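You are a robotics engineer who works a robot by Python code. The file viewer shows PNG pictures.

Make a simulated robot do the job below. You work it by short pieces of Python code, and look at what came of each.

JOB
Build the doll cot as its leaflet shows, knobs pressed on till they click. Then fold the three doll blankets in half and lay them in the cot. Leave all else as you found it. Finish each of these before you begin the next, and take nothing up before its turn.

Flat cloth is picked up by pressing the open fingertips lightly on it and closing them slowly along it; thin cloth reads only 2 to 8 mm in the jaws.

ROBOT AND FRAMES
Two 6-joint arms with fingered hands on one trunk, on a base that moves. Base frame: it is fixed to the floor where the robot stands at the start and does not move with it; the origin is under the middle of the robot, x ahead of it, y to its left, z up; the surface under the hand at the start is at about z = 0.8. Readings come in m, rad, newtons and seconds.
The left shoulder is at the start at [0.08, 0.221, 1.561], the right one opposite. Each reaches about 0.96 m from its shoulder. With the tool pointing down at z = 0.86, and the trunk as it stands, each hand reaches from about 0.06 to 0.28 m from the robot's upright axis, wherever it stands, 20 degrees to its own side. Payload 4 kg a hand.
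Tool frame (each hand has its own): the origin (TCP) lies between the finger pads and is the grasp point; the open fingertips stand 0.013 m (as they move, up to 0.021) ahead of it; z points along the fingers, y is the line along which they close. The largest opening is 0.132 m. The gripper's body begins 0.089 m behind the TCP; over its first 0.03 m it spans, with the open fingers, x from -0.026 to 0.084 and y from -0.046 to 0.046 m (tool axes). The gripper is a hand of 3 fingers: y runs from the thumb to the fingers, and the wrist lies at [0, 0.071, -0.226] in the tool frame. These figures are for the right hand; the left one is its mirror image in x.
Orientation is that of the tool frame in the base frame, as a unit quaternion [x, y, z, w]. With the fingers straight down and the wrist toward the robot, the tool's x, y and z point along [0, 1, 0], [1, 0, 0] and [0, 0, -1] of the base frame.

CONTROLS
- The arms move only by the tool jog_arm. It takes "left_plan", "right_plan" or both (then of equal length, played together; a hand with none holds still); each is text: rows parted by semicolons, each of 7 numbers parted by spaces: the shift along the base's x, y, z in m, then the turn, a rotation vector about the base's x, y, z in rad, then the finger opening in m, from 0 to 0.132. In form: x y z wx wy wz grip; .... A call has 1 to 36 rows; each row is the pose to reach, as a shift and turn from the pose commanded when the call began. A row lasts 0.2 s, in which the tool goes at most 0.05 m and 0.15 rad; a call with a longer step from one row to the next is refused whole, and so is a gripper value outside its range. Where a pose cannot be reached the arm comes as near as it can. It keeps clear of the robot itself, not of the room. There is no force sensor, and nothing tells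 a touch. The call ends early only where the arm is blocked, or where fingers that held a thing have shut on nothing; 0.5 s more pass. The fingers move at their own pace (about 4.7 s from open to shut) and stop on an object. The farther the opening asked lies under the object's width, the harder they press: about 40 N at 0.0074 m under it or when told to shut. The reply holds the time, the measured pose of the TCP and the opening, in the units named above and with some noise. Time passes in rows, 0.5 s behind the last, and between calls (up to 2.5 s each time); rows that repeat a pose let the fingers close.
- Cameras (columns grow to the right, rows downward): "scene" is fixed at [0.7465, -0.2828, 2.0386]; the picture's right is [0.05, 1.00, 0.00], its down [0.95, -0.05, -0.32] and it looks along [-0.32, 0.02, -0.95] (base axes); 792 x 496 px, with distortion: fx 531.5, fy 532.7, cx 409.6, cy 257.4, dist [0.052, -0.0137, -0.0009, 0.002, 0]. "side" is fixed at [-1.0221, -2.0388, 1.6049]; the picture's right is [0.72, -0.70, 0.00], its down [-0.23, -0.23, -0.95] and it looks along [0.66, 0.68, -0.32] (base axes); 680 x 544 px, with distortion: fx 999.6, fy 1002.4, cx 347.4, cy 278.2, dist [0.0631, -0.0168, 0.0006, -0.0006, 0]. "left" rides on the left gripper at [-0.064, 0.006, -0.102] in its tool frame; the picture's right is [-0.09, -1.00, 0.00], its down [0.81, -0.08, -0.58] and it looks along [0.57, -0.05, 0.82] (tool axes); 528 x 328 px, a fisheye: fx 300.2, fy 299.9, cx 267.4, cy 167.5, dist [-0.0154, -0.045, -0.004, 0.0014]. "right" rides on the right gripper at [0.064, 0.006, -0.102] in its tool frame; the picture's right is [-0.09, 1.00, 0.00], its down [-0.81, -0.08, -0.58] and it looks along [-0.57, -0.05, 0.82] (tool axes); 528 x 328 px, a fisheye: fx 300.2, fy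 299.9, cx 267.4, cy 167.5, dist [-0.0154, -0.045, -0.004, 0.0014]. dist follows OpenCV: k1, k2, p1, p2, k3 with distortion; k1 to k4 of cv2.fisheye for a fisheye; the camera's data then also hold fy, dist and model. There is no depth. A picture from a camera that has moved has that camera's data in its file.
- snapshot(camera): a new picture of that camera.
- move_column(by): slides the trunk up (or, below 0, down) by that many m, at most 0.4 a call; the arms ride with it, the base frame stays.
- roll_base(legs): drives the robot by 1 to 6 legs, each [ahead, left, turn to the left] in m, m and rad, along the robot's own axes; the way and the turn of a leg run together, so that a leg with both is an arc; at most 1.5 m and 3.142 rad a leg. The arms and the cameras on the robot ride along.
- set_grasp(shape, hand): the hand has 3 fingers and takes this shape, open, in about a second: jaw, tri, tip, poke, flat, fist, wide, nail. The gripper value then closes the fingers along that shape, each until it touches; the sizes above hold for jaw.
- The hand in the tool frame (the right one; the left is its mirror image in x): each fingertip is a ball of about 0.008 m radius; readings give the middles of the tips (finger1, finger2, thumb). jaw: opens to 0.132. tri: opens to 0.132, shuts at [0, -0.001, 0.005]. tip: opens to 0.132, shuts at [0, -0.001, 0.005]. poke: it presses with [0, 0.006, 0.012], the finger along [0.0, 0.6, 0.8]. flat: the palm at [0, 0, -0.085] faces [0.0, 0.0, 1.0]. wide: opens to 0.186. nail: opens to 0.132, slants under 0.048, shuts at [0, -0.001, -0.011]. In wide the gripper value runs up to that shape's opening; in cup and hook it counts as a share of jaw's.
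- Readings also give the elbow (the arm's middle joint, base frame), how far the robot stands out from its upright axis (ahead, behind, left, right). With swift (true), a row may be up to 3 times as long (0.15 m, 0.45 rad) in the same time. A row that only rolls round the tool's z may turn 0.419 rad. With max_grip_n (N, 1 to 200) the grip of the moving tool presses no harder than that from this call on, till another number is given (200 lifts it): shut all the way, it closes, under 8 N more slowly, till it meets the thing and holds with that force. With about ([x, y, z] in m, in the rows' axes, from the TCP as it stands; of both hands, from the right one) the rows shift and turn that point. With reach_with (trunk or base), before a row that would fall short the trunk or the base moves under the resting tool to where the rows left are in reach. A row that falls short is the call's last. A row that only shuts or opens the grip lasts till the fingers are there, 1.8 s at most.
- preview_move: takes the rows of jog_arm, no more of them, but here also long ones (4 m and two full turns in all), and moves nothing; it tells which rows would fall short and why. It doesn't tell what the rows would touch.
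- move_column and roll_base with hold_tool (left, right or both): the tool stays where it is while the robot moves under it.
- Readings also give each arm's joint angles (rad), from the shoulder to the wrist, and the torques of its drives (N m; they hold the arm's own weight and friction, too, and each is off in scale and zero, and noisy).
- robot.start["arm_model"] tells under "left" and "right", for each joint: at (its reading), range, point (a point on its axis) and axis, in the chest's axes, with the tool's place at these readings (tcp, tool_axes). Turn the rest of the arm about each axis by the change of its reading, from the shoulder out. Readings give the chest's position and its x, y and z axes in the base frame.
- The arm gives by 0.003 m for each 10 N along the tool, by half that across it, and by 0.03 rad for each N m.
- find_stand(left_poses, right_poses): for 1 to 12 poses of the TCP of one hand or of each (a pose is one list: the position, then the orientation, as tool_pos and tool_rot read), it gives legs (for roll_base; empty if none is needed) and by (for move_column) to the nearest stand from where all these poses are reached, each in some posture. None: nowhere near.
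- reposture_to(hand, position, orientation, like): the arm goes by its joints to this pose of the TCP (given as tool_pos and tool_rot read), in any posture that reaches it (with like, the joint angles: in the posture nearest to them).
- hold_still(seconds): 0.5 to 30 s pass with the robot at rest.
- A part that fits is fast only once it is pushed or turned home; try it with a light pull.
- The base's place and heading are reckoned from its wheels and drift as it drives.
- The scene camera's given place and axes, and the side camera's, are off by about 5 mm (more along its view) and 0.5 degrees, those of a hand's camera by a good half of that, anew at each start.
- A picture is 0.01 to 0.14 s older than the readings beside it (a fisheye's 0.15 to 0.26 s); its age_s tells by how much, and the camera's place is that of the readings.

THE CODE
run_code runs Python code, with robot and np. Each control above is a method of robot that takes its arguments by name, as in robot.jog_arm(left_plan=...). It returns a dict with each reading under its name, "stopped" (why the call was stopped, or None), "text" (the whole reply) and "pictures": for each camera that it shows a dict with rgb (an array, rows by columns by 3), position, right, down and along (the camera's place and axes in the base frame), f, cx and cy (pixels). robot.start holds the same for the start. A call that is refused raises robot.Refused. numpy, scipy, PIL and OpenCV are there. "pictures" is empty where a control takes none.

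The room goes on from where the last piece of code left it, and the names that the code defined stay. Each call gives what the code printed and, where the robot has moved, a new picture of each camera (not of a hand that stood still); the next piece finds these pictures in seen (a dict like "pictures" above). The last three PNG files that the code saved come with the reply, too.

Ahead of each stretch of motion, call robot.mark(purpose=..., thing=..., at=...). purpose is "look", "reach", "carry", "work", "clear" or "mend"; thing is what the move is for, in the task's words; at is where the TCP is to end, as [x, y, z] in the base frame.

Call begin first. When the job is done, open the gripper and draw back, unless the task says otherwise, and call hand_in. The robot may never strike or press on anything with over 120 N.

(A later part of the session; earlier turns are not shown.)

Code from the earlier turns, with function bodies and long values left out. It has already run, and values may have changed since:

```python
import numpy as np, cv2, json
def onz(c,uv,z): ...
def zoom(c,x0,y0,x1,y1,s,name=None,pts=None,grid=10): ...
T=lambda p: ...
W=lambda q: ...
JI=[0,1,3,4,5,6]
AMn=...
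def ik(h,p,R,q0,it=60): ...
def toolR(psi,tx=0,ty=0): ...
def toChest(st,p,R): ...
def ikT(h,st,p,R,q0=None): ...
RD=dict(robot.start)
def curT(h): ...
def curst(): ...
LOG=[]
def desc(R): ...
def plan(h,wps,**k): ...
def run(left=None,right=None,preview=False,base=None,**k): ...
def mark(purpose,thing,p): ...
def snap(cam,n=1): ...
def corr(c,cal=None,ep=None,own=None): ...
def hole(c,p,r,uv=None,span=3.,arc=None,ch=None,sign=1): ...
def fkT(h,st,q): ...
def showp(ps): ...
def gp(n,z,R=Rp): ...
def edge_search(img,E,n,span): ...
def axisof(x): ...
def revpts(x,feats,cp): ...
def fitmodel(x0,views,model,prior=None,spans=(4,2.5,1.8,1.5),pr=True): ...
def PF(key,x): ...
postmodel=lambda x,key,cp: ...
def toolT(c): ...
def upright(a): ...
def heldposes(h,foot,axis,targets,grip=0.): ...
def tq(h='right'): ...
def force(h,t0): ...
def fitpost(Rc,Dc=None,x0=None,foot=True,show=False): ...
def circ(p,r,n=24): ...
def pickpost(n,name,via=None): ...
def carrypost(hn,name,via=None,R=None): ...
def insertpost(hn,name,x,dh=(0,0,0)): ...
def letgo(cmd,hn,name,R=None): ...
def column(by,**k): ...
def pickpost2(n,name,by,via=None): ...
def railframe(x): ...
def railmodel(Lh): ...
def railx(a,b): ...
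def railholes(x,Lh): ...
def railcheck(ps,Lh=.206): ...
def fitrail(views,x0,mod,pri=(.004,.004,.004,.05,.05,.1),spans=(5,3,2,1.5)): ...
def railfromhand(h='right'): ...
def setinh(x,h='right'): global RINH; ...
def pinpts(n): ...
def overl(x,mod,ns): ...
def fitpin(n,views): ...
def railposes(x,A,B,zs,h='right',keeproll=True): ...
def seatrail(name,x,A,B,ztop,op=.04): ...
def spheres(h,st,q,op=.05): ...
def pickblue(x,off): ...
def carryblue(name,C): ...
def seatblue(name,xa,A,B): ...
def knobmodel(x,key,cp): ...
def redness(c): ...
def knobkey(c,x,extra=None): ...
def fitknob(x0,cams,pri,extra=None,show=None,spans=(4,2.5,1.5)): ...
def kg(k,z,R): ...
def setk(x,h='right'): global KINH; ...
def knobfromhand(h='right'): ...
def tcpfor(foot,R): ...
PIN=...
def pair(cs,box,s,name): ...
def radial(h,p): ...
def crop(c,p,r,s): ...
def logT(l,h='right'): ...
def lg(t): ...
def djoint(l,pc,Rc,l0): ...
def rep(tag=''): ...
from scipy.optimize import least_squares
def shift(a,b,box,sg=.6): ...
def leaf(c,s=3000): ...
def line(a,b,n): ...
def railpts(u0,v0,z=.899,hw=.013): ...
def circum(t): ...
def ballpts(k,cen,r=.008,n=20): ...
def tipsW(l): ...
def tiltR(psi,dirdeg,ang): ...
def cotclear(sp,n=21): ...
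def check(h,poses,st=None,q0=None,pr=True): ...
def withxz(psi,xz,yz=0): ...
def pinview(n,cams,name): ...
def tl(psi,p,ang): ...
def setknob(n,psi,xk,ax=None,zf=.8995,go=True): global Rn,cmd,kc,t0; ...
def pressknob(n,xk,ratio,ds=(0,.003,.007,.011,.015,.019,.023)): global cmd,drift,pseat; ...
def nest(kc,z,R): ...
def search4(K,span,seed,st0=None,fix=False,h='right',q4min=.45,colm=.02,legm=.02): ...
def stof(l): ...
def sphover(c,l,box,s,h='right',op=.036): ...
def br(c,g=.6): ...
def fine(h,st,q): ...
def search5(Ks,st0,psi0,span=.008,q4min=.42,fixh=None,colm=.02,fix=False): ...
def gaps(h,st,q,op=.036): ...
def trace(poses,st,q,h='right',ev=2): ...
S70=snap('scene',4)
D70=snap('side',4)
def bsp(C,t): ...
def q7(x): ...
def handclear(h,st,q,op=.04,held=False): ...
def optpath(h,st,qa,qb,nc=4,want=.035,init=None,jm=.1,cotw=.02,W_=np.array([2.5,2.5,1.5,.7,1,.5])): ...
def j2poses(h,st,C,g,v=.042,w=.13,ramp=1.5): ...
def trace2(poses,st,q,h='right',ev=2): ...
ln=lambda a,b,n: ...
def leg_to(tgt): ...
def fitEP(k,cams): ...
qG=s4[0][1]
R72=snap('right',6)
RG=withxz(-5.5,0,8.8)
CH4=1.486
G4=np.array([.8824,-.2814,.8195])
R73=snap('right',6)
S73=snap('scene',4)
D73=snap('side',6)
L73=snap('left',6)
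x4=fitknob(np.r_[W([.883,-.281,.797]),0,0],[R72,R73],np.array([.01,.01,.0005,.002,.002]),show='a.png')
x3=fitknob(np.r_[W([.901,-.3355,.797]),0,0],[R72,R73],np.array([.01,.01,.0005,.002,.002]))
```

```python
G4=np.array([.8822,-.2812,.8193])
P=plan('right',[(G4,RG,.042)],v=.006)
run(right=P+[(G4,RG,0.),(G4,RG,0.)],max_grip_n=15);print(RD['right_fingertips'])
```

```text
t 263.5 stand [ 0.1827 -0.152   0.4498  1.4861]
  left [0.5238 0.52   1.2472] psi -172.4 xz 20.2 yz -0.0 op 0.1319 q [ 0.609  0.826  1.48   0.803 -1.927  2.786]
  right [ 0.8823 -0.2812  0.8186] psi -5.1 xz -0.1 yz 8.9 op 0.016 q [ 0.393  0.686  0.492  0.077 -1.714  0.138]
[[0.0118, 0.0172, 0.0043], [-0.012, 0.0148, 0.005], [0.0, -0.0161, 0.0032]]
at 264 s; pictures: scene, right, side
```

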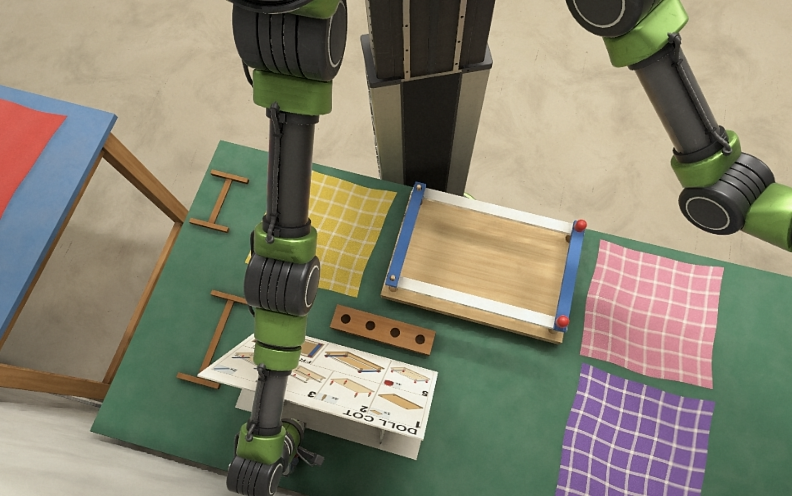

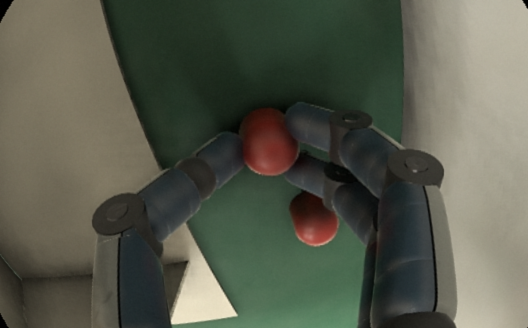

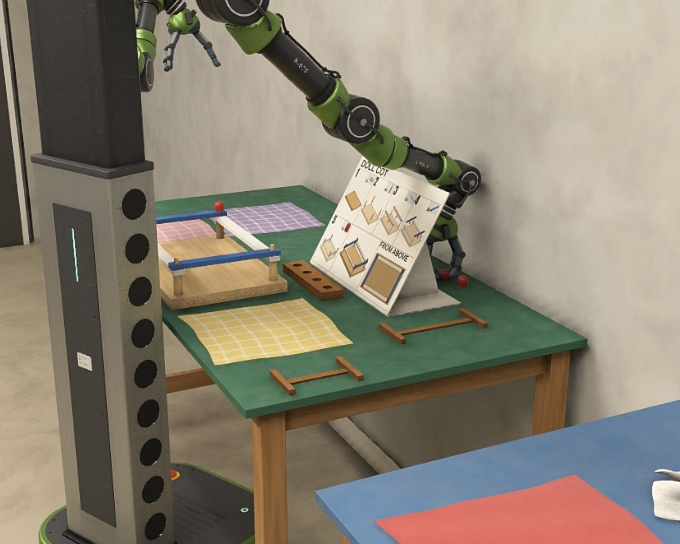

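```python
R74=snap('right',6);D74=snap('side',6);S74=snap('scene',4)
xk=fitknob(x4,[R74],np.array([.003,.003,.0005,.05,.05]),show='a.png');print(T(xk[:3]).round(4),T(axisof(xk)))
print('leaflet',shift(S70,S74,(190,360,230,390)),shift(D70,D74,(420,190,440,215)))
```

```text
fit [ 0.7541 -0.542   0.7968 -0.0124 -0.043 ] sd [0.0001 0.0002 0.0004 0.0102 0.0223] med res 0.44 53
[ 0.885  -0.2814  0.7968] [ 0.0015 -0.0447  0.999 ]
leaflet [-0.08  0.02] [0.04 0.03]
at 264 s; pictures: a.png
```

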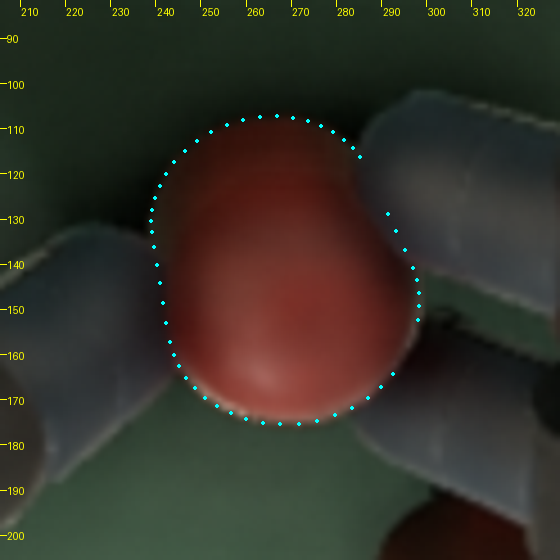

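```python
xk=fitknob(x4,[R74],np.array([.003,.003,.0003,.012,.006]));setk(xk)
p0,R0=curT('right');print(desc(R0))
def knobpose(foot,psi):
    "tool pose with the held knob upright, foot at the place, tool y at psi"
    R=toolR(psi,-8);a=R@KINH[1];R=upright(a)@R;return np.array(foot)-R@KINH[0],R
pinview('H2',[S74,D74,L73],'a.png')
stU=np.r_[curst()[:3],1.578];qa=np.array(RD['right_joint angles'])
for psi in(-100,-90,-80):
    p,R=knobpose(PIN['H2']+[0,0,.012],psi);sc,qb,e=ikT('right',stU,p,R);print(psi,desc(R),p,qb[JI].round(2),round(sc,2))
p,R=knobpose(PIN['H2']+[0,0,.012],-88);sc,qb,e=ikT('right',stU,p,R)
mid=ikT('right',stU,[.80,.06,1.04],tiltR(-55,20,22),qa)[1];mid0=ikT('right',stU,[.90,-.12,.98],tiltR(-30,10,22),qa)[1];mid2=ikT('right',stU,[.62,.02,1.04],toolR(-75,-12),mid)[1]
init=np.array([mid0[JI],mid[JI],mid2[JI],(mid2[JI]+qb[JI])/2])
C=optpath('right',stU,qa,qb,want=.033,init=init);P=j2poses('right',stU,C,0.,ramp=2.5);qe=trace2(P,stU,qa)
```

```text
fit [ 0.7541 -0.5419  0.797  -0.0053 -0.0283] sd [0.0001 0.0001 0.0003 0.0083 0.0178] med res 0.51 53
knob in hand [ 0.0001 -0.0007  0.0218] [-0.0292  0.1604 -0.9866]
psi -5.1 xz -0.1 yz 8.9
-100 psi -99.7 xz -1.7 yz 9.2 [ 0.4793 -0.1671  0.9446] [-0.26 -0.55  2.05  0.39 -1.12  2.36] 0.51
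-90 psi -89.7 xz -1.7 yz 9.2 [ 0.4788 -0.167   0.9446] [-0.24 -0.54  2.05  0.46 -1.21  2.17] 0.52
-80 psi -79.7 xz -1.7 yz 9.2 [ 0.4783 -0.1669  0.9446] [-0.23 -0.52  2.04  0.5  -1.3   2.  ] 0.53
0 [ 0.881 -0.274  0.913] psi -6.6 xz 0.4 yz 9.7 [ 0.39  0.68  0.51  0.1  -1.71  0.16] e0.000 m0.30 leaf 0.037 wall 0.020 cot 0.331
2 [ 0.89  -0.223  0.915] psi -17.6 xz 5.1 yz 13.4 [ 0.33  0.6   0.65  0.25 -1.65  0.36] e0.000 m0.35 leaf 0.034 wall 0.033 cot 0.315
4 [ 0.904 -0.152  0.942] psi -31.1 xz 14.2 yz 14.6 [ 0.25  0.53  0.84  0.45 -1.59  0.58] e0.000 m0.42 leaf 0.033 wall 0.029 cot 0.296
6 [ 0.908 -0.082  0.986] psi -41.6 xz 24.0 yz 11.1 [ 0.18  0.47  1.03  0.63 -1.52  0.76] e0.000 m0.49 leaf 0.034 wall 0.026 cot 0.284
8 [ 0.893 -0.019  1.035] psi -48.4 xz 32.1 yz 4.3 [ 0.11  0.4   1.23  0.79 -1.46  0.94] e0.000 m0.55 leaf 0.039 wall 0.043 cot 0.272
10 [0.847 0.034 1.078] psi -52.6 xz 36.0 yz -4.4 [ 0.03  0.3   1.44  0.91 -1.39  1.12] e0.000 m0.62 leaf 0.054 wall 0.089 cot 0.255
12 [0.771 0.055 1.086] psi -56.9 xz 32.6 yz -11.6 [-0.06  0.15  1.66  0.94 -1.32  1.34] e0.000 m0.68 leaf 0.034 wall 0.167 cot 0.234
14 [0.697 0.034 1.057] psi -63.3 xz 24.5 yz -13.0 [-0.12 -0.01  1.8   0.89 -1.28  1.53] e0.000 m0.72 leaf 0.054 wall 0.228 cot 0.223
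16 [ 0.637 -0.006  1.018] psi -70.3 xz 16.0 yz -10.0 [-0.16 -0.15  1.88  0.79 -1.26  1.69] e0.000 m0.69 leaf 0.078 wall 0.276 cot 0.150
18 [ 0.582 -0.057  0.983] psi -76.9 xz 8.4 yz -4.5 [-0.19 -0.28  1.94  0.68 -1.25  1.85] e0.000 m0.63 leaf 0.111 wall 0.320 cot 0.084
20 [ 0.528 -0.113  0.957] psi -82.8 xz 2.3 yz 2.4 [-0.21 -0.41  1.99  0.57 -1.24  2.  ] e0.000 m0.58 leaf 0.148 wall 0.365 cot 0.023
22 [ 0.484 -0.161  0.945] psi -87.2 xz -1.3 yz 8.5 [-0.24 -0.52  2.04  0.48 -1.22  2.12] e0.000 m0.53 leaf 0.178 wall 0.402 cot -0.008
23 [ 0.479 -0.167  0.945] psi -87.7 xz -1.7 yz 9.2 [-0.24 -0.53  2.04  0.47 -1.22  2.14] e0.000 m0.52 leaf 0.182 wall 0.407 cot -0.008
at 264 s; pictures: a.png
```

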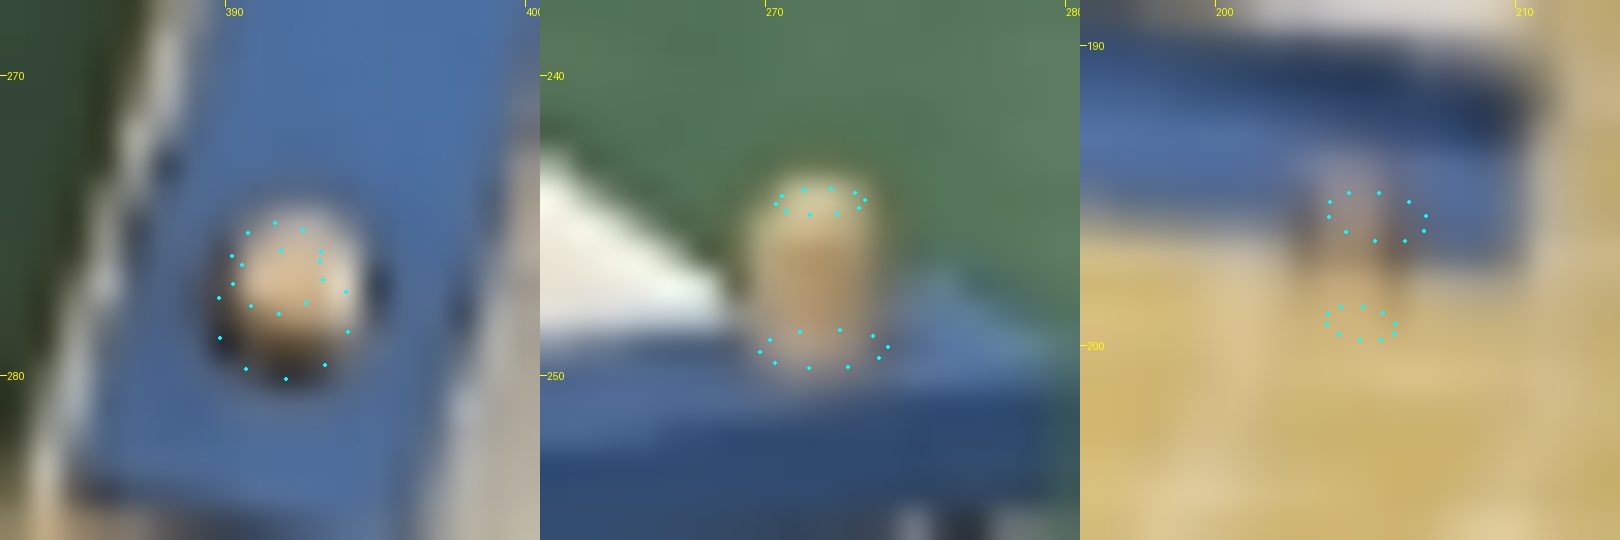

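```python
def optpath(h,st,qa,qb,nc=4,want=.035,init=None,jm=.1,cotw=.02,W_=np.array([2.5,2.5,1.5,.7,1,.5]),tilt=20):
    a=qa[JI];b=qb[JI];t=np.linspace(0,1,31)
    C0=np.linspace(a,b,nc+2)[1:-1] if init is None else init
    rg=AMn[h]['rg'][JI]+np.array([jm,-jm]);rg[2,0]=.40
    def res(x):
        C=np.r_[[a],x.reshape(nc,6),[b]];Q=bsp(C,t);o=[];Pp=[]
        for ti,q in zip(t,Q):
            l,w,c=handclear(h,st,q7(q));e=min(ti,1-ti);p,R=fkT(h,st,q7(q));Pp.append(p)
            o+=[np.maximum(0,want-l)*30,np.maximum(0,want*.85-w)*30,np.maximum(0,min(cotw,e*.3-.02)-c)*30,[max(0,np.arccos(-R[2,2])-np.radians(tilt))*.7]]
        return np.r_[np.concatenate(o),(np.diff(Q,axis=0)*W_).ravel()*1.,(np.diff(Q,2,axis=0)*W_).ravel()*3,np.diff(Pp,axis=0).ravel()*4,np.diff(Pp,2,axis=0).ravel()*10]
    lo=np.tile(rg[:,0],nc);hi=np.tile(rg[:,1],nc)
    r=least_squares(res,np.clip(C0.ravel(),lo+1e-4,hi-1e-4),bounds=(lo,hi),max_nfev=40,diff_step=1e-4)
    return np.r_[[a],r.x.reshape(nc,6),[b]]
def fixends(P,pa,pb):
    "spread the small gap between my arm model and the real start pose over the path"
    n=len(P);return [(p+pa*(1-(i+1)/n)+pb*(i+1)/n,R,g) for i,(p,R,g) in enumerate(P)]
def modelq(h,st=None):
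    st=curst() if st is None else st;p,R=curT(h);return ik(h,*toChest(curst(),p,R),np.array(RD[h+'_joint angles']))[0]
pH,RH_=knobpose(PIN['H2']+[0,.0005,.012],-88)
mark('carry','knob',knobpose(PIN['H2']-[0,0,.012],-88)[0])
column(1.578-curst()[3])
stU=curst();qa=modelq('right');sc,qb,e=ikT('right',stU,pH,RH_)
C=optpath('right',stU,qa,qb,want=.034,init=C[1:-1]);P=j2poses('right',stU,C,0.,ramp=2.5);qe=trace2(P,stU,qa);run(right=P,preview=True)
```

```text
t 265.1 stand [ 0.1828 -0.152   0.4498  1.5792]
  left [0.5241 0.52   1.3386] psi -172.4 xz 20.2 yz -0.0 op 0.1319 q [ 0.609  0.824  1.478  0.801 -1.925  2.784]
  right [ 0.8821 -0.2813  0.91  ] psi -5.1 xz -0.2 yz 8.8 op 0.016 q [ 0.393  0.696  0.468  0.077 -1.702  0.136]
0 [ 0.882 -0.275  0.906] psi -6.4 xz 0.0 yz 9.5 [ 0.38  0.75  0.34  0.09 -1.62  0.16] e0.000 m0.31 leaf 0.039 wall 0.018 cot 0.331
2 [ 0.887 -0.226  0.896] psi -17.5 xz 2.6 yz 13.9 [ 0.31  0.67  0.47  0.22 -1.54  0.37] e0.000 m0.44 leaf 0.035 wall 0.035 cot 0.323
4 [ 0.899 -0.16   0.916] psi -32.5 xz 7.9 yz 15.7 [ 0.22  0.6   0.66  0.38 -1.49  0.65] e0.000 m0.51 leaf 0.033 wall 0.033 cot 0.304
6 [ 0.904 -0.09   0.96 ] psi -45.0 xz 13.8 yz 12.7 [ 0.14  0.55  0.86  0.53 -1.48  0.92] e0.000 m0.53 leaf 0.034 wall 0.032 cot 0.298
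8 [ 0.89  -0.025  1.009] psi -52.8 xz 18.1 yz 6.9 [ 0.06  0.5   1.06  0.64 -1.47  1.15] e0.000 m0.53 leaf 0.041 wall 0.046 cot 0.293
10 [0.85  0.032 1.052] psi -57.3 xz 20.8 yz 0.2 [-0.03  0.42  1.28  0.73 -1.46  1.35] e0.000 m0.55 leaf 0.051 wall 0.081 cot 0.275
12 [0.777 0.061 1.072] psi -60.7 xz 20.9 yz -5.5 [-0.12  0.27  1.53  0.78 -1.42  1.55] e0.000 m0.59 leaf 0.035 wall 0.147 cot 0.251
14 [0.702 0.039 1.051] psi -66.1 xz 16.8 yz -6.7 [-0.18  0.09  1.73  0.74 -1.37  1.71] e0.000 m0.64 leaf 0.051 wall 0.214 cot 0.223
16 [ 0.642 -0.007  1.017] psi -72.8 xz 11.0 yz -4.4 [-0.2  -0.08  1.84  0.68 -1.33  1.84] e0.000 m0.67 leaf 0.074 wall 0.265 cot 0.153
18 [ 0.587 -0.06   0.985] psi -79.1 xz 5.6 yz -0.3 [-0.21 -0.23  1.92  0.6  -1.3   1.96] e0.000 m0.64 leaf 0.109 wall 0.311 cot 0.089
20 [ 0.531 -0.116  0.96 ] psi -84.4 xz 1.2 yz 4.6 [-0.23 -0.39  1.99  0.53 -1.26  2.06] e0.000 m0.58 leaf 0.148 wall 0.360 cot 0.027
22 [ 0.485 -0.161  0.946] psi -87.5 xz -1.4 yz 8.7 [-0.24 -0.52  2.03  0.47 -1.22  2.13] e0.000 m0.53 leaf 0.178 wall 0.401 cot -0.007
23 [ 0.479 -0.166  0.945] psi -87.7 xz -1.7 yz 9.2 [-0.24 -0.53  2.04  0.47 -1.22  2.14] e0.000 m0.53 leaf 0.182 wall 0.407 cot -0.008
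every row is in reach
at 265 s; pictures: scene, right, left, side
```

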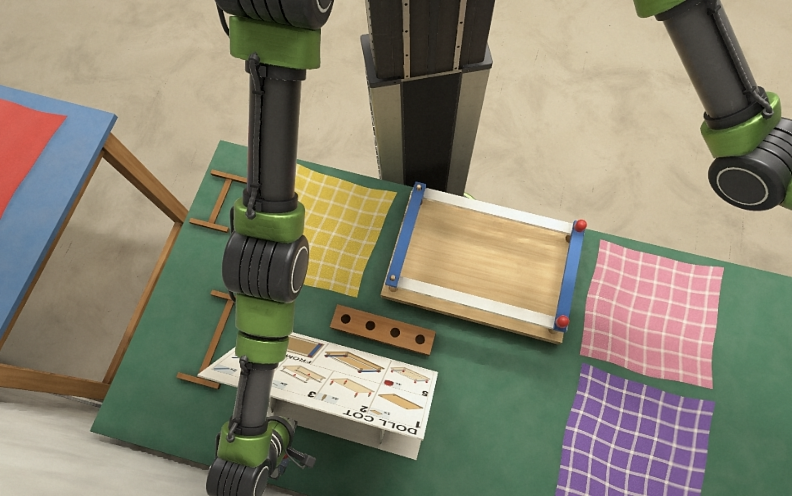

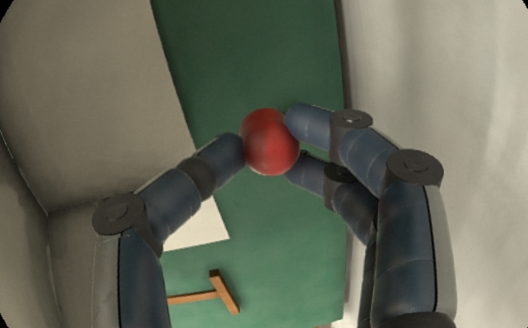

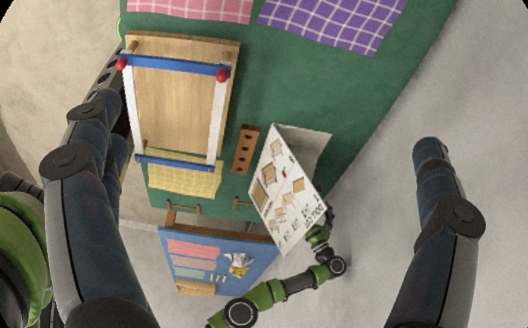

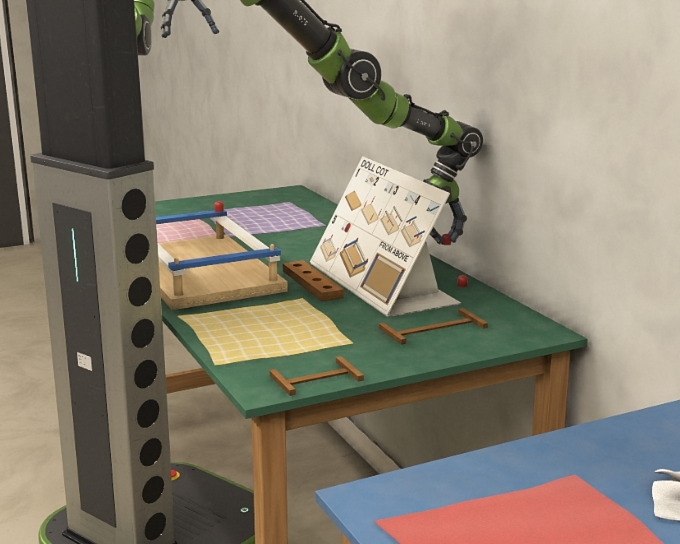

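```python
P=[(np.r_[p[:2],max(p[2],.910)],R,g) for p,R,g in P]
run(right=P)
R75=snap('right',6);D75=snap('side',6);S75=snap('scene',6);L75=snap('left',6)
xk=fitknob(knobfromhand(),[R75,S75,D75],np.array([.002,.002,.002,.04,.04]),show='a.png');print(T(xk[:3]).round(4),T(axisof(xk)),T(knobfromhand()[:3]).round(4))
pinview('H2',[R75,S75,D75],'b.png')
```

```text
t 271.2 stand [ 0.1804 -0.152   0.4498  1.5792]
  left [0.5238 0.5208 1.3389] psi -172.4 xz 20.2 yz -0.0 op 0.1319 q [ 0.606  0.827  1.47   0.798 -1.922  2.782]
  right [ 0.4781 -0.166   0.9457] psi -88.0 xz -1.5 yz 9.4 op 0.0164 q [-0.26  -0.534  2.049  0.454 -1.213  2.162]
fit [ 0.4032 -0.3082  0.9252  0.061  -0.0282] sd [0.0001 0.0001 0.0003 0.0145 0.0077] med res 0.46 94
[ 0.4789 -0.168   0.9252] [ 0.0666 -0.0079  0.9978] [ 0.4777 -0.1689  0.9241]
at 271 s; pictures: scene, right, side, a.png, b.png
```

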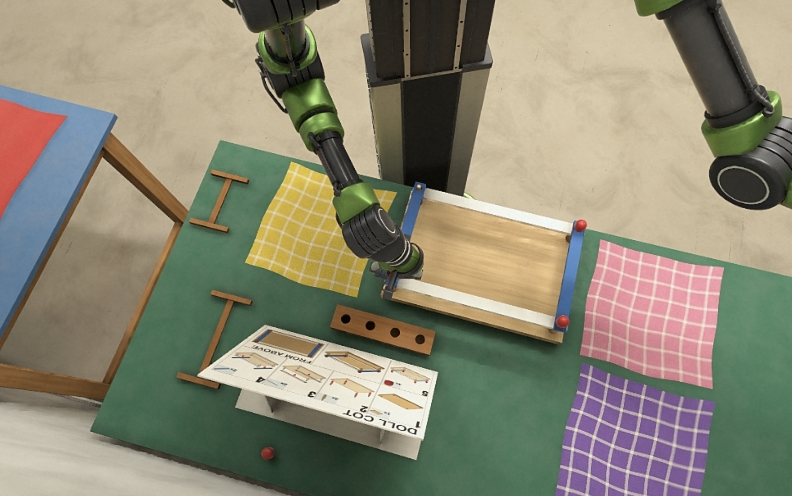

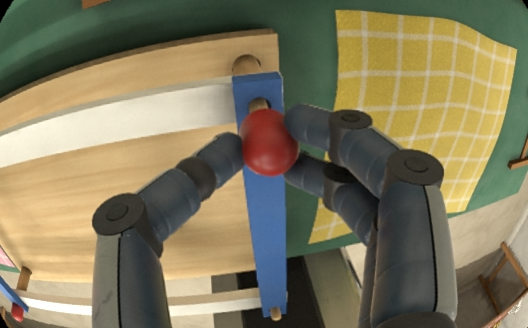

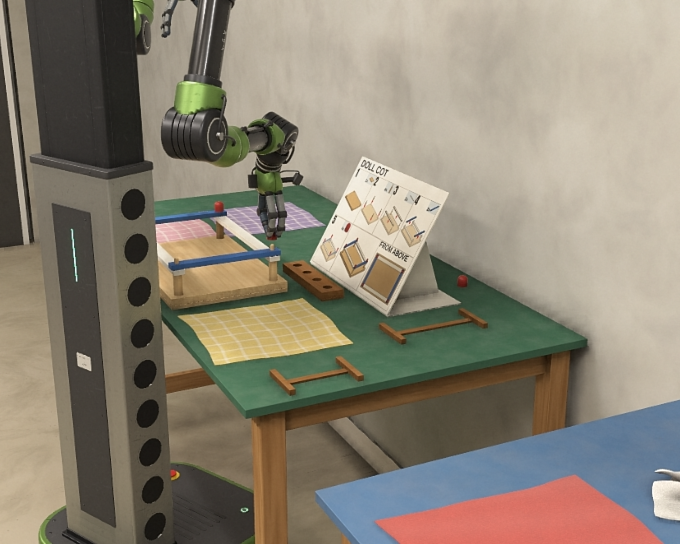

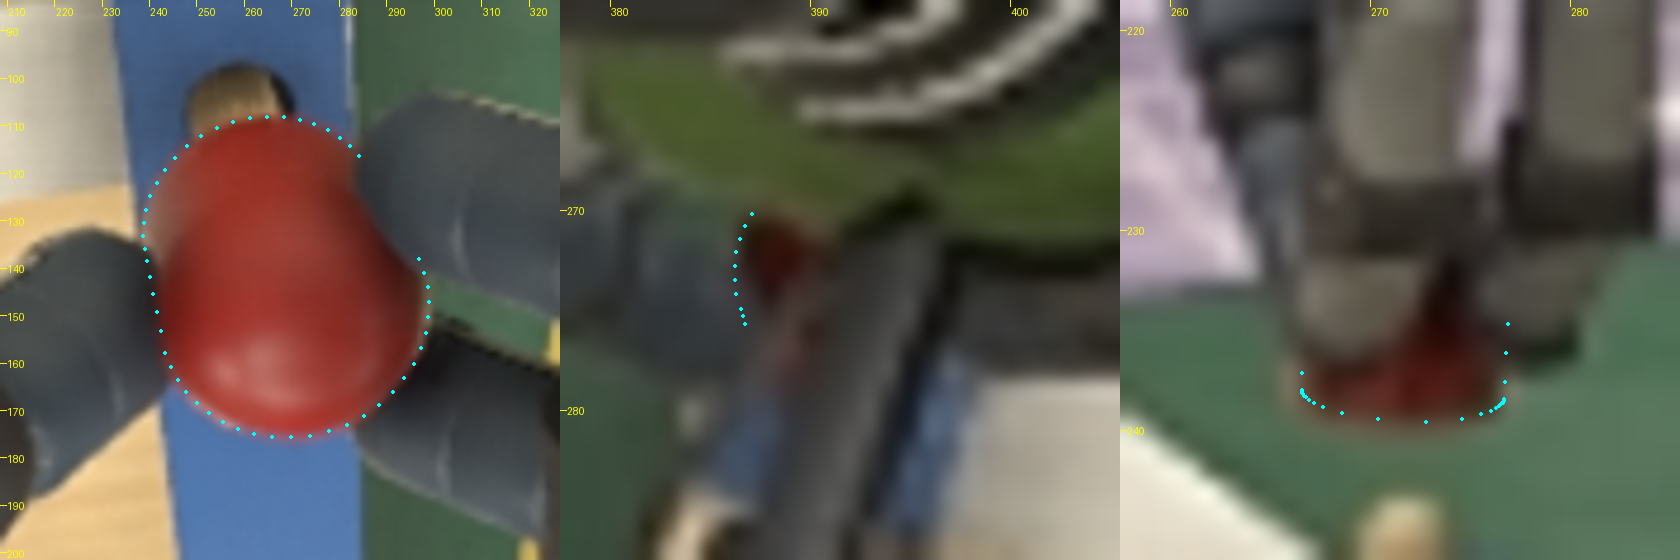

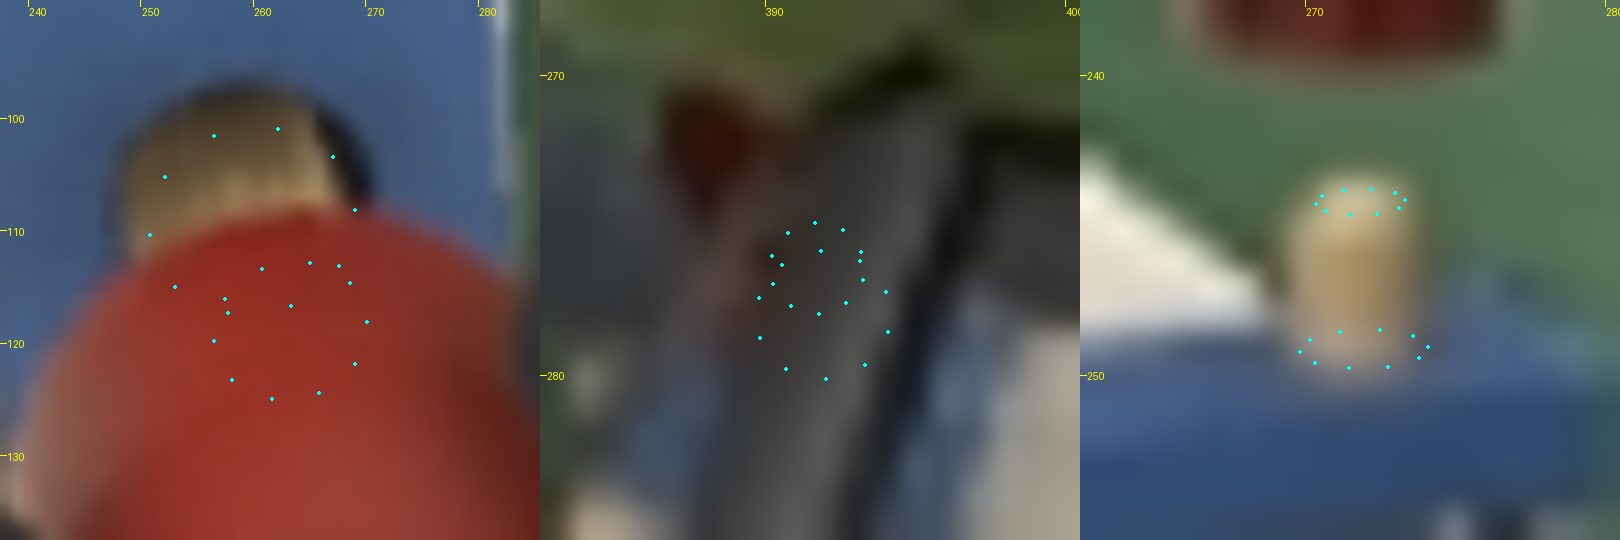

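```python
a0=W([.03,-.005,1.]);x0=np.r_[knobfromhand()[:3],a0[:2]]
xk=fitknob(x0,[R75,D75],np.array([.002,.002,.0004,.004,.01]),show='a.png');print(T(xk[:3]).round(4),T(axisof(xk)))
u,r,rms,ph=hole(R75,W([.4793,-.1688,.898]),.006,span=3.,arc=lambda e:e[1]<109,ch=[-1,0,1]);print(T(ph).round(4),2*r,rms)
cR=corr(R75);pp=T(onz(cR,[[257.3,97.6]],.898));print('near side of pin',pp, 'sides',T(onz(cR,[[248.6,108],[266.6,104]],.900)))
for l in LOG[-45:-12]: print(l['time_s'],np.round(l['right_tool_pos'],4),l['right_opening'],np.round(np.array(l['right_joint torques'])[JI],1))
```

```text
fit [ 0.4032 -0.3082  0.9247  0.028  -0.0191] sd [0.0002 0.0001 0.0002 0.0043 0.0076] med res 0.5 85
[ 0.4789 -0.168   0.9247] [ 0.0325 -0.0094  0.9994]
[ 0.4793 -0.1692  0.898 ] 0.011527311672660466 0.00028622784629743226
near side of pin [ 0.4849 -0.1689  0.898 ] sides [[ 0.4803 -0.1636  0.9   ]
 [ 0.4814 -0.1734  0.9   ]]
164.1 [0.3033 0.126  0.9267] 0.0014 [ 1.6 -2.  -5.3 -2.3 -2.4  0.2]
165.6 [0.3035 0.1272 0.9388] 0.0124 [-0.1 16.1  5.4 -0.3 -0.2 -0.1]
167.0 [0.3044 0.1241 0.9562] 0.0117 [-1.2 18.9  6.9  0.1  0.1 -0.1]
169.3 [0.3049 0.1254 0.9193] 0.0373 [-1.4 19.7  6.1  0.2  0.2 -0.1]
170.9 [0.305  0.1255 0.9194] 0.0158 [-1.3 19.1  6.5  0.2  0.2 -0.1]
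171.7 [0.3051 0.1255 0.9222] 0.0158 [-1.  18.8  6.5  0.1  0.  -0. ]
172.9 [0.3054 0.1257 0.9365] 0.016 [-1.1 20.9  6.4  0.1  0.  -0.1]
175.6 [0.3048 0.1267 0.9134] 0.0193 [-0.4 -0.3 -6.2 -1.5 -0.4 -0.3]
176.6 [0.3046 0.1269 0.9126] 0.0211 [ -0.5 -11.9 -12.5  -1.8  -0.7  -0.3]
178.0 [0.3057 0.1274 0.9186] 0.0194 [-0.9 21.   5.9  0.3  0.  -0.1]
179.1 [0.3055 0.1277 0.9237] 0.0191 [-1.4 21.1  6.2  0.2  0.  -0. ]
180.0 [0.3056 0.1276 0.9363] 0.0191 [-1.3 20.   6.8  0.1 -0.  -0.1]
182.2 [0.3051 0.1281 0.9148] 0.0191 [-0.6 20.6  6.1  0.  -0.1  0. ]
183.1 [0.3048 0.1277 0.9141] 0.0191 [-1.2 17.5  3.5  0.   0.2 -0.1]
185.4 [0.3048 0.1279 0.9136] 0.0191 [-0.7 18.3  4.1  0.1 -0.1 -0.1]
186.0 [0.3052 0.1278 0.9147] 0.0182 [-0.6 20.5  6.3  0.2 -0.1 -0. ]
186.6 [0.3053 0.1284 0.9165] 0.0182 [-1.  21.7  6.4  0.1  0.  -0. ]
187.5 [0.3054 0.1282 0.9197] 0.0182 [-1.  21.   6.6  0.  -0.  -0. ]
190.6 [0.3046 0.129  0.9148] 0.0344 [-1.2 21.4  5.7  0.1  0.  -0.1]
194.1 [0.3041 0.1253 0.9375] 0.0085 [-1.5 19.2  6.5  0.1  0.2 -0.1]
197.9 [0.3032 0.1247 0.9285] 0.0115 [-1.6  7.4 -0.6 -0.4 -0.7  0.1]
199.6 [0.3017 0.1216 0.9161] 0.0131 [-1.1  3.7 -2.5 -0.9 -1.4  0.1]
201.4 [0.303  0.1247 0.9201] 0.0115 [-1.3 20.5  7.4  0.4  0.4 -0.2]
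204.2 [0.3032 0.1242 0.9617] 0.0371 [-1.2 19.1  6.4  0.2  0.2  0. ]
211.5 [ 0.545  -0.8686  1.1314] 0.0383 [-1.4 23.5  7.  -0.   0.3 -0. ]
215.1 [ 0.5449 -0.8682  0.8731] 0.0383 [-1.4 23.8  7.1  0.   0.4 -0. ]
218.3 [ 0.5504 -0.8752  0.8163] 0.0182 [-1.3 24.6  7.3 -0.   0.3 -0.1]
219.9 [ 0.5503 -0.8747  0.9048] 0.0176 [-1.3 25.3  6.5  0.   0.4 -0.1]
225.9 [0.524  0.0516 0.9422] 0.0176 [-1.5 23.3  6.3 -0.   0.2 -0.1]
230.6 [0.5254 0.0546 0.9401] 0.0083 [-1.  19.   4.  -0.2 -0.1 -0.1]
232.9 [0.5258 0.057  0.925 ] 0.0068 [ 1.8 -1.9 -7.  -1.8 -3.7  0.1]
235.5 [0.5242 0.0503 0.9461] 0.0322 [-0.9 22.4  7.1  0.1  0.3 -0.2]
237.4 [0.5223 0.0519 0.9241] 0.0139 [-1.5 22.   6.6  0.1  0.3 -0. ]
at 271 s; pictures: a.png
```

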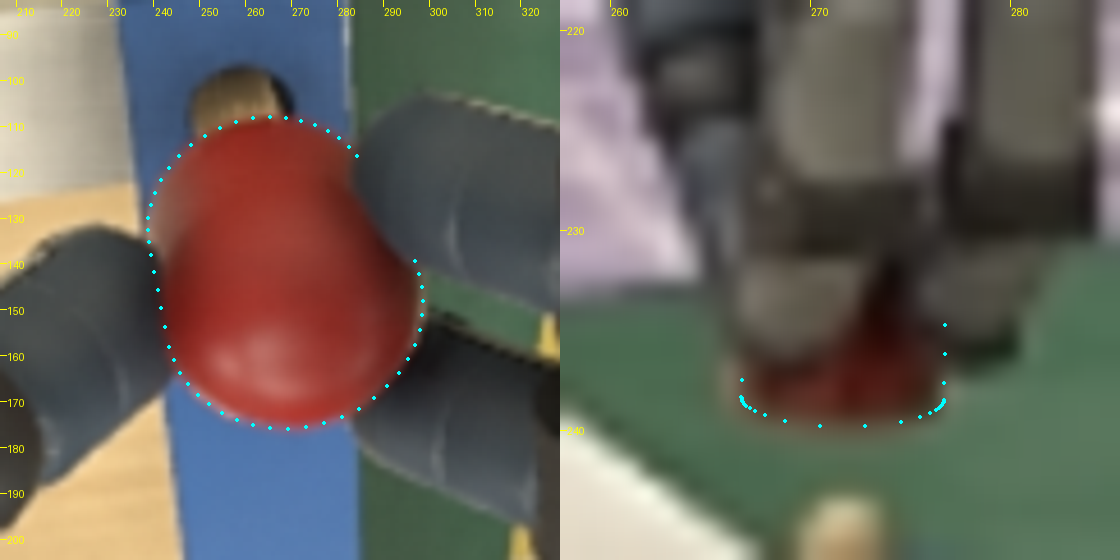

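```python
setk(xk);foot=T(xk[:3]);ax=T(axisof(xk));PH2=np.array([.4796,-.1686])
t0=tq()
P=heldposes('right',foot,ax,[np.r_[PH2,z] for z in(.921,.916,.912,.909,.906,.903,.901,.8995)])
run(right=P);cmd=P[-1][:2];pseat=curT('right')[0];rep('seat')
D76=snap('side',6);R76=snap('right',6)
pair([D75,D76],(255,222,295,272),12,'a.png')
```

```text
knob in hand [ 0.0012 -0.0014  0.021 ] [ 0.0055  0.1733 -0.9848]
t 273.1 stand [ 0.1802 -0.152   0.4498  1.5792]
  left [0.5237 0.5208 1.339 ] psi -172.4 xz 20.2 yz -0.0 op 0.1319 q [ 0.606  0.827  1.47   0.798 -1.922  2.782]
  right [ 0.4787 -0.1669  0.9213] psi -88.4 xz 0.2 yz 9.6 op 0.0166 q [-0.283 -0.534  1.977  0.442 -1.117  2.142]
seat dev [ 0.0005 -0.0005  0.0008] rel [0. 0. 0.] F [-0.4 -0.   2.8] [-0.79 -1.66 -0.54 -0.22  0.14  0.09] [[0.0117, 0.0154, 0.0048], [-0.012, 0.0147, 0.0053], [-0.0001, -0.0171, 0.0039]]
at 273 s; pictures: scene, right, side, a.png
```

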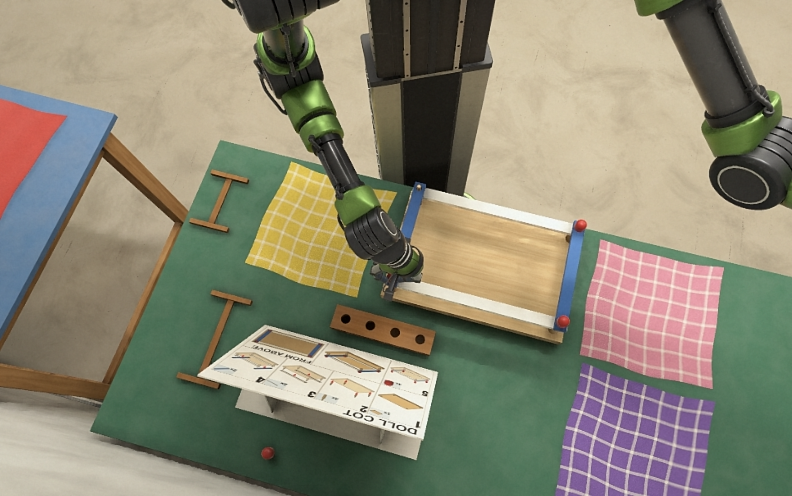

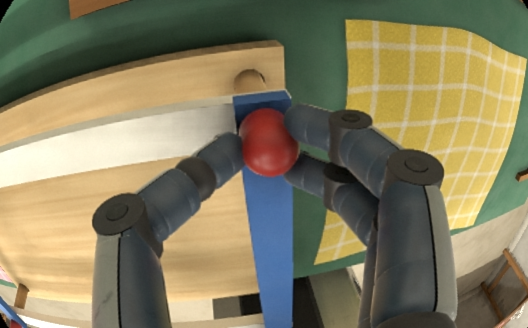

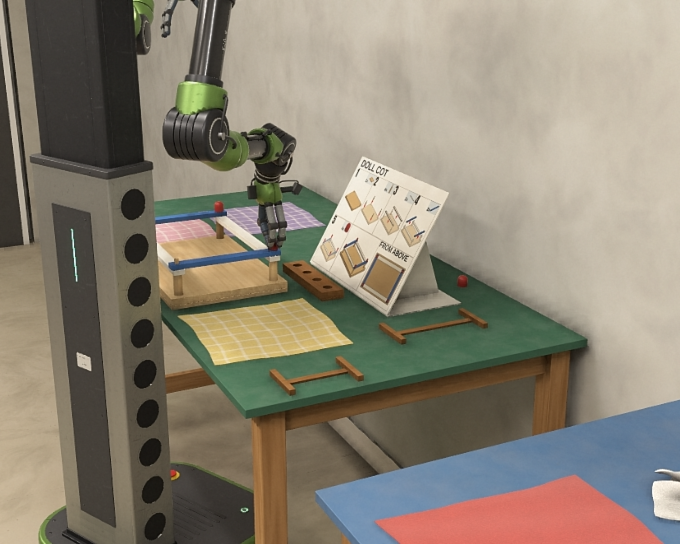

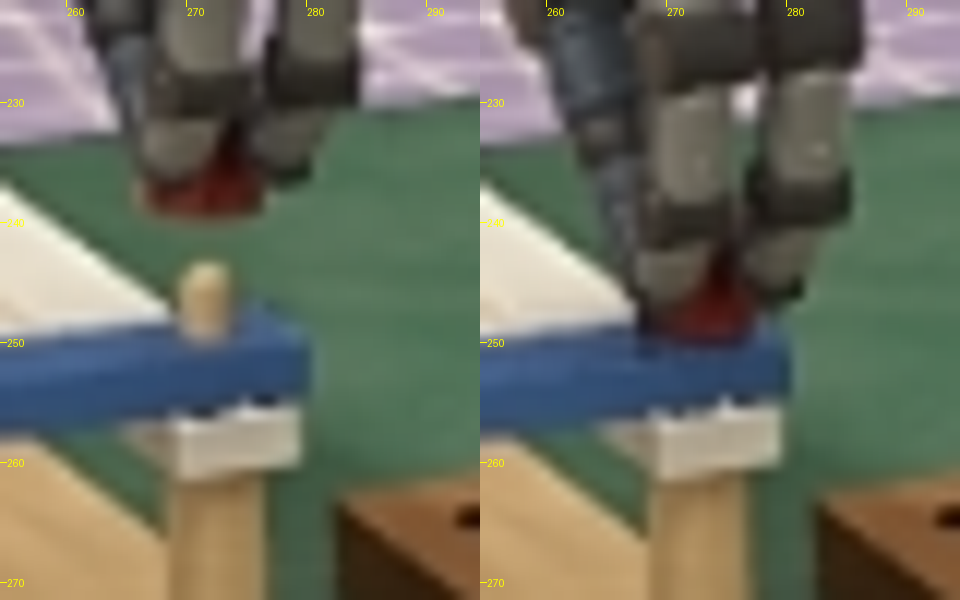

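```python
mark('work','knob',pseat-[0,0,.003])
t0=tq();p1,R1=cmd
P=[(p1-[0,0,d],R1,0.) for d in(0,.001,.003,.005,.007,.009)]
run(right=P,base={'right':cmd},max_grip_n=40);cmd=P[-1][:2];rep('press1')
D77=snap('side',6);R77=snap('right',6);print(shift(D76,D77,(262,254,282,275)))
pair([D76,D77],(255,222,295,272),12,'a.png');pair([R76,R77],(210,70,340,200),5,'b.png')
```

```text
t 274.6 stand [ 0.179  -0.1521  0.4498  1.5794]
  left [0.523  0.5208 1.3389] psi -172.4 xz 20.3 yz -0.1 op 0.1319 q [ 0.606  0.827  1.468  0.798 -1.92   2.78 ]
  right [ 0.4784 -0.1662  0.918 ] psi -88.3 xz 0.4 yz 9.8 op 0.0176 q [-0.29  -0.529  1.963  0.438 -1.107  2.145]
press1 dev [0.0002 0.0003 0.0065] rel [-0.0003  0.0007 -0.0033] F [-1.3 -1.7 15.4] [-0.01 -0.98 -4.99 -0.25  0.12 -0.09] [[0.0121, 0.0165, 0.0049], [-0.012, 0.0141, 0.0042], [-0.0001, -0.013, 0.001]]
[0.01 0.03]
at 275 s; pictures: scene, right, side, a.png, b.png
```

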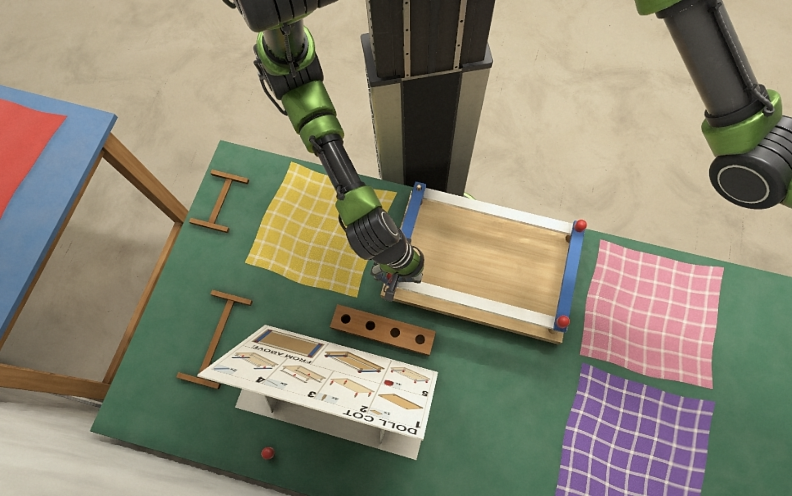

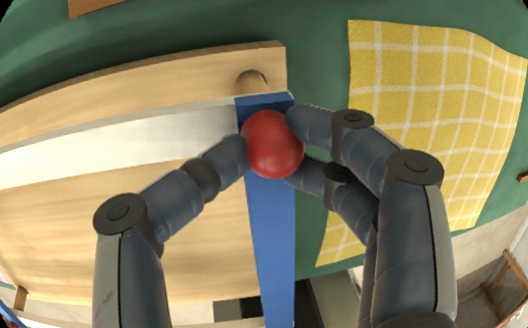

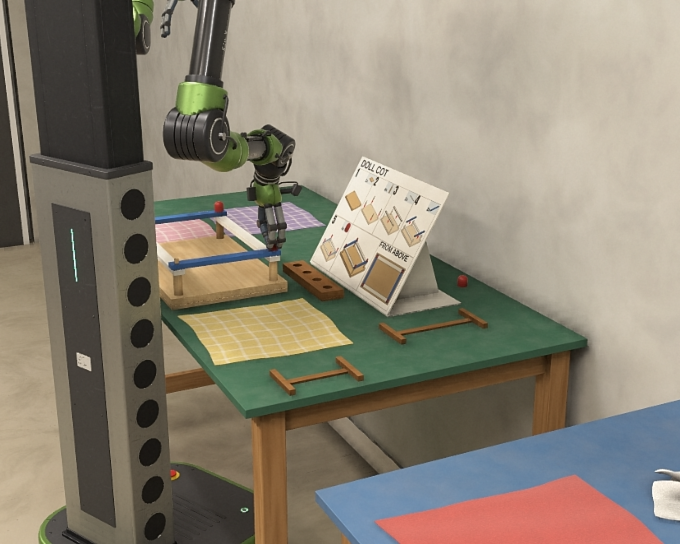

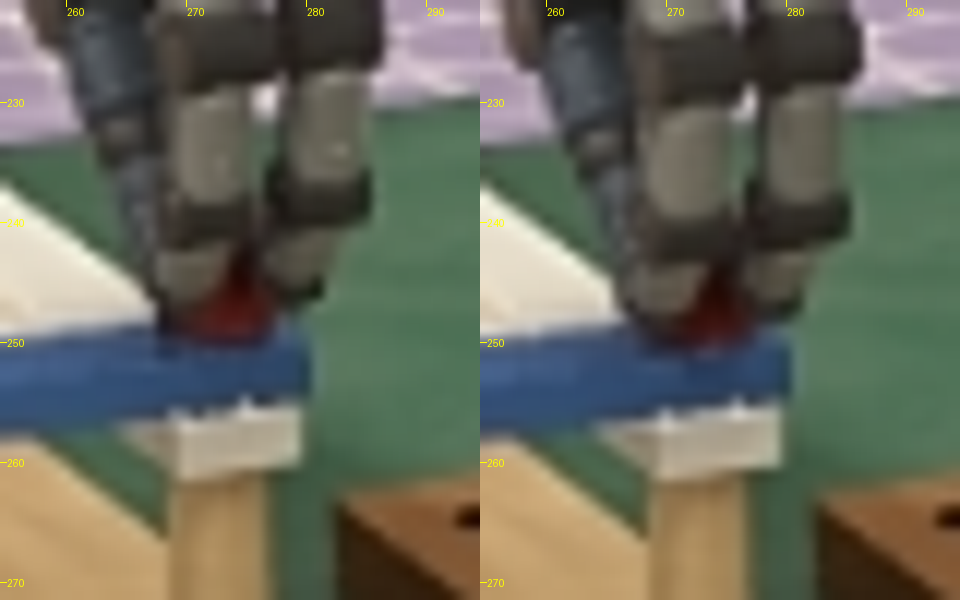

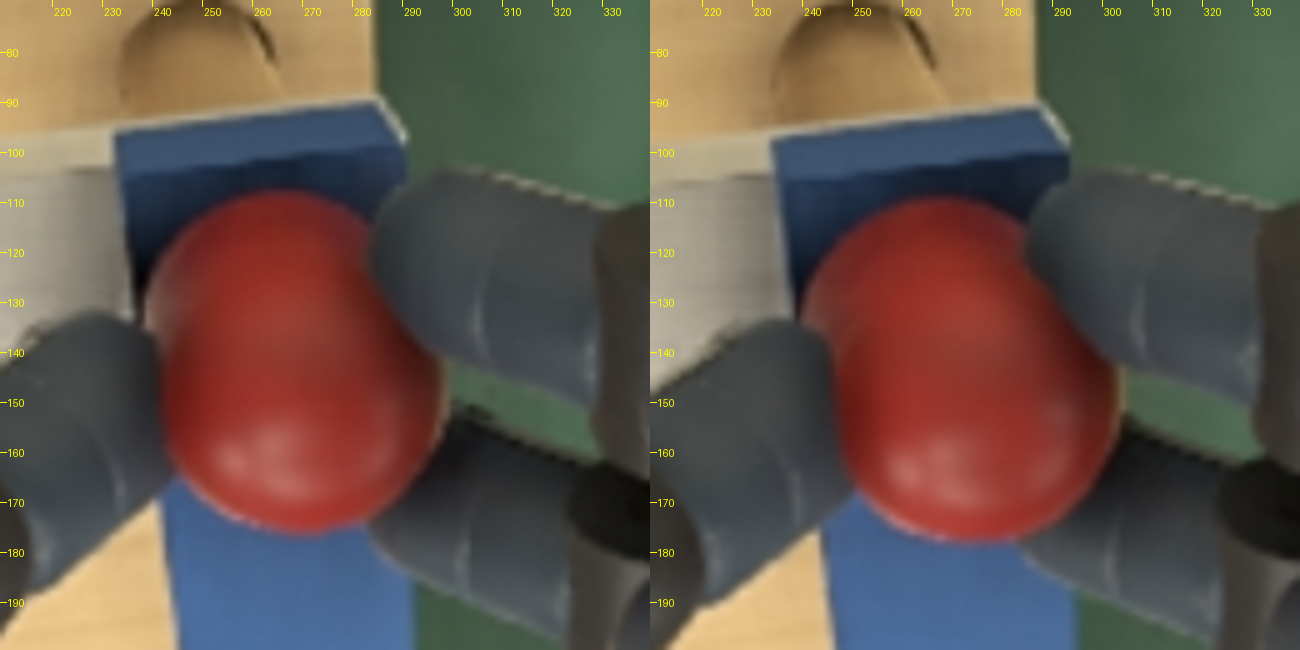

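```python
p2,R1=cmd
P=[(p2-[0,0,d],R1,0.) for d in(.002,.004,.006,.008,.0095)]
run(right=P,base={'right':cmd});cmd=P[-1][:2];rep('press2')
D78=snap('side',6);R78=snap('right',6);print(shift(D76,D78,(262,254,282,275)))
pair([D77,D78],(255,222,295,272),12,'a.png');pair([R77,R78],(210,70,340,200),5,'b.png')
```

```text
t 276.2 stand [ 0.1778 -0.1512  0.4499  1.5794]
  left [0.5222 0.5214 1.3389] psi -172.4 xz 20.3 yz -0.1 op 0.1319 q [ 0.604  0.827  1.47   0.798 -1.92   2.782]
  right [ 0.4788 -0.1642  0.9108] psi -88.6 xz 0.7 yz 10.0 op 0.0164 q [-0.3   -0.52   1.937  0.431 -1.084  2.15 ]
press2 dev [0.0006 0.0022 0.0088] rel [ 0.0001  0.0027 -0.0105] F [-3.1  0.6 22.8] [ 0.75 -3.06 -7.62 -0.99 -0.05 -0.37] [[0.0119, 0.0231, 0.0059], [-0.0119, -0.004, -0.0028], [-0.0002, -0.007, -0.0018]]
[1.24 0.12]
at 276 s; pictures: scene, right, side, a.png, b.png
```

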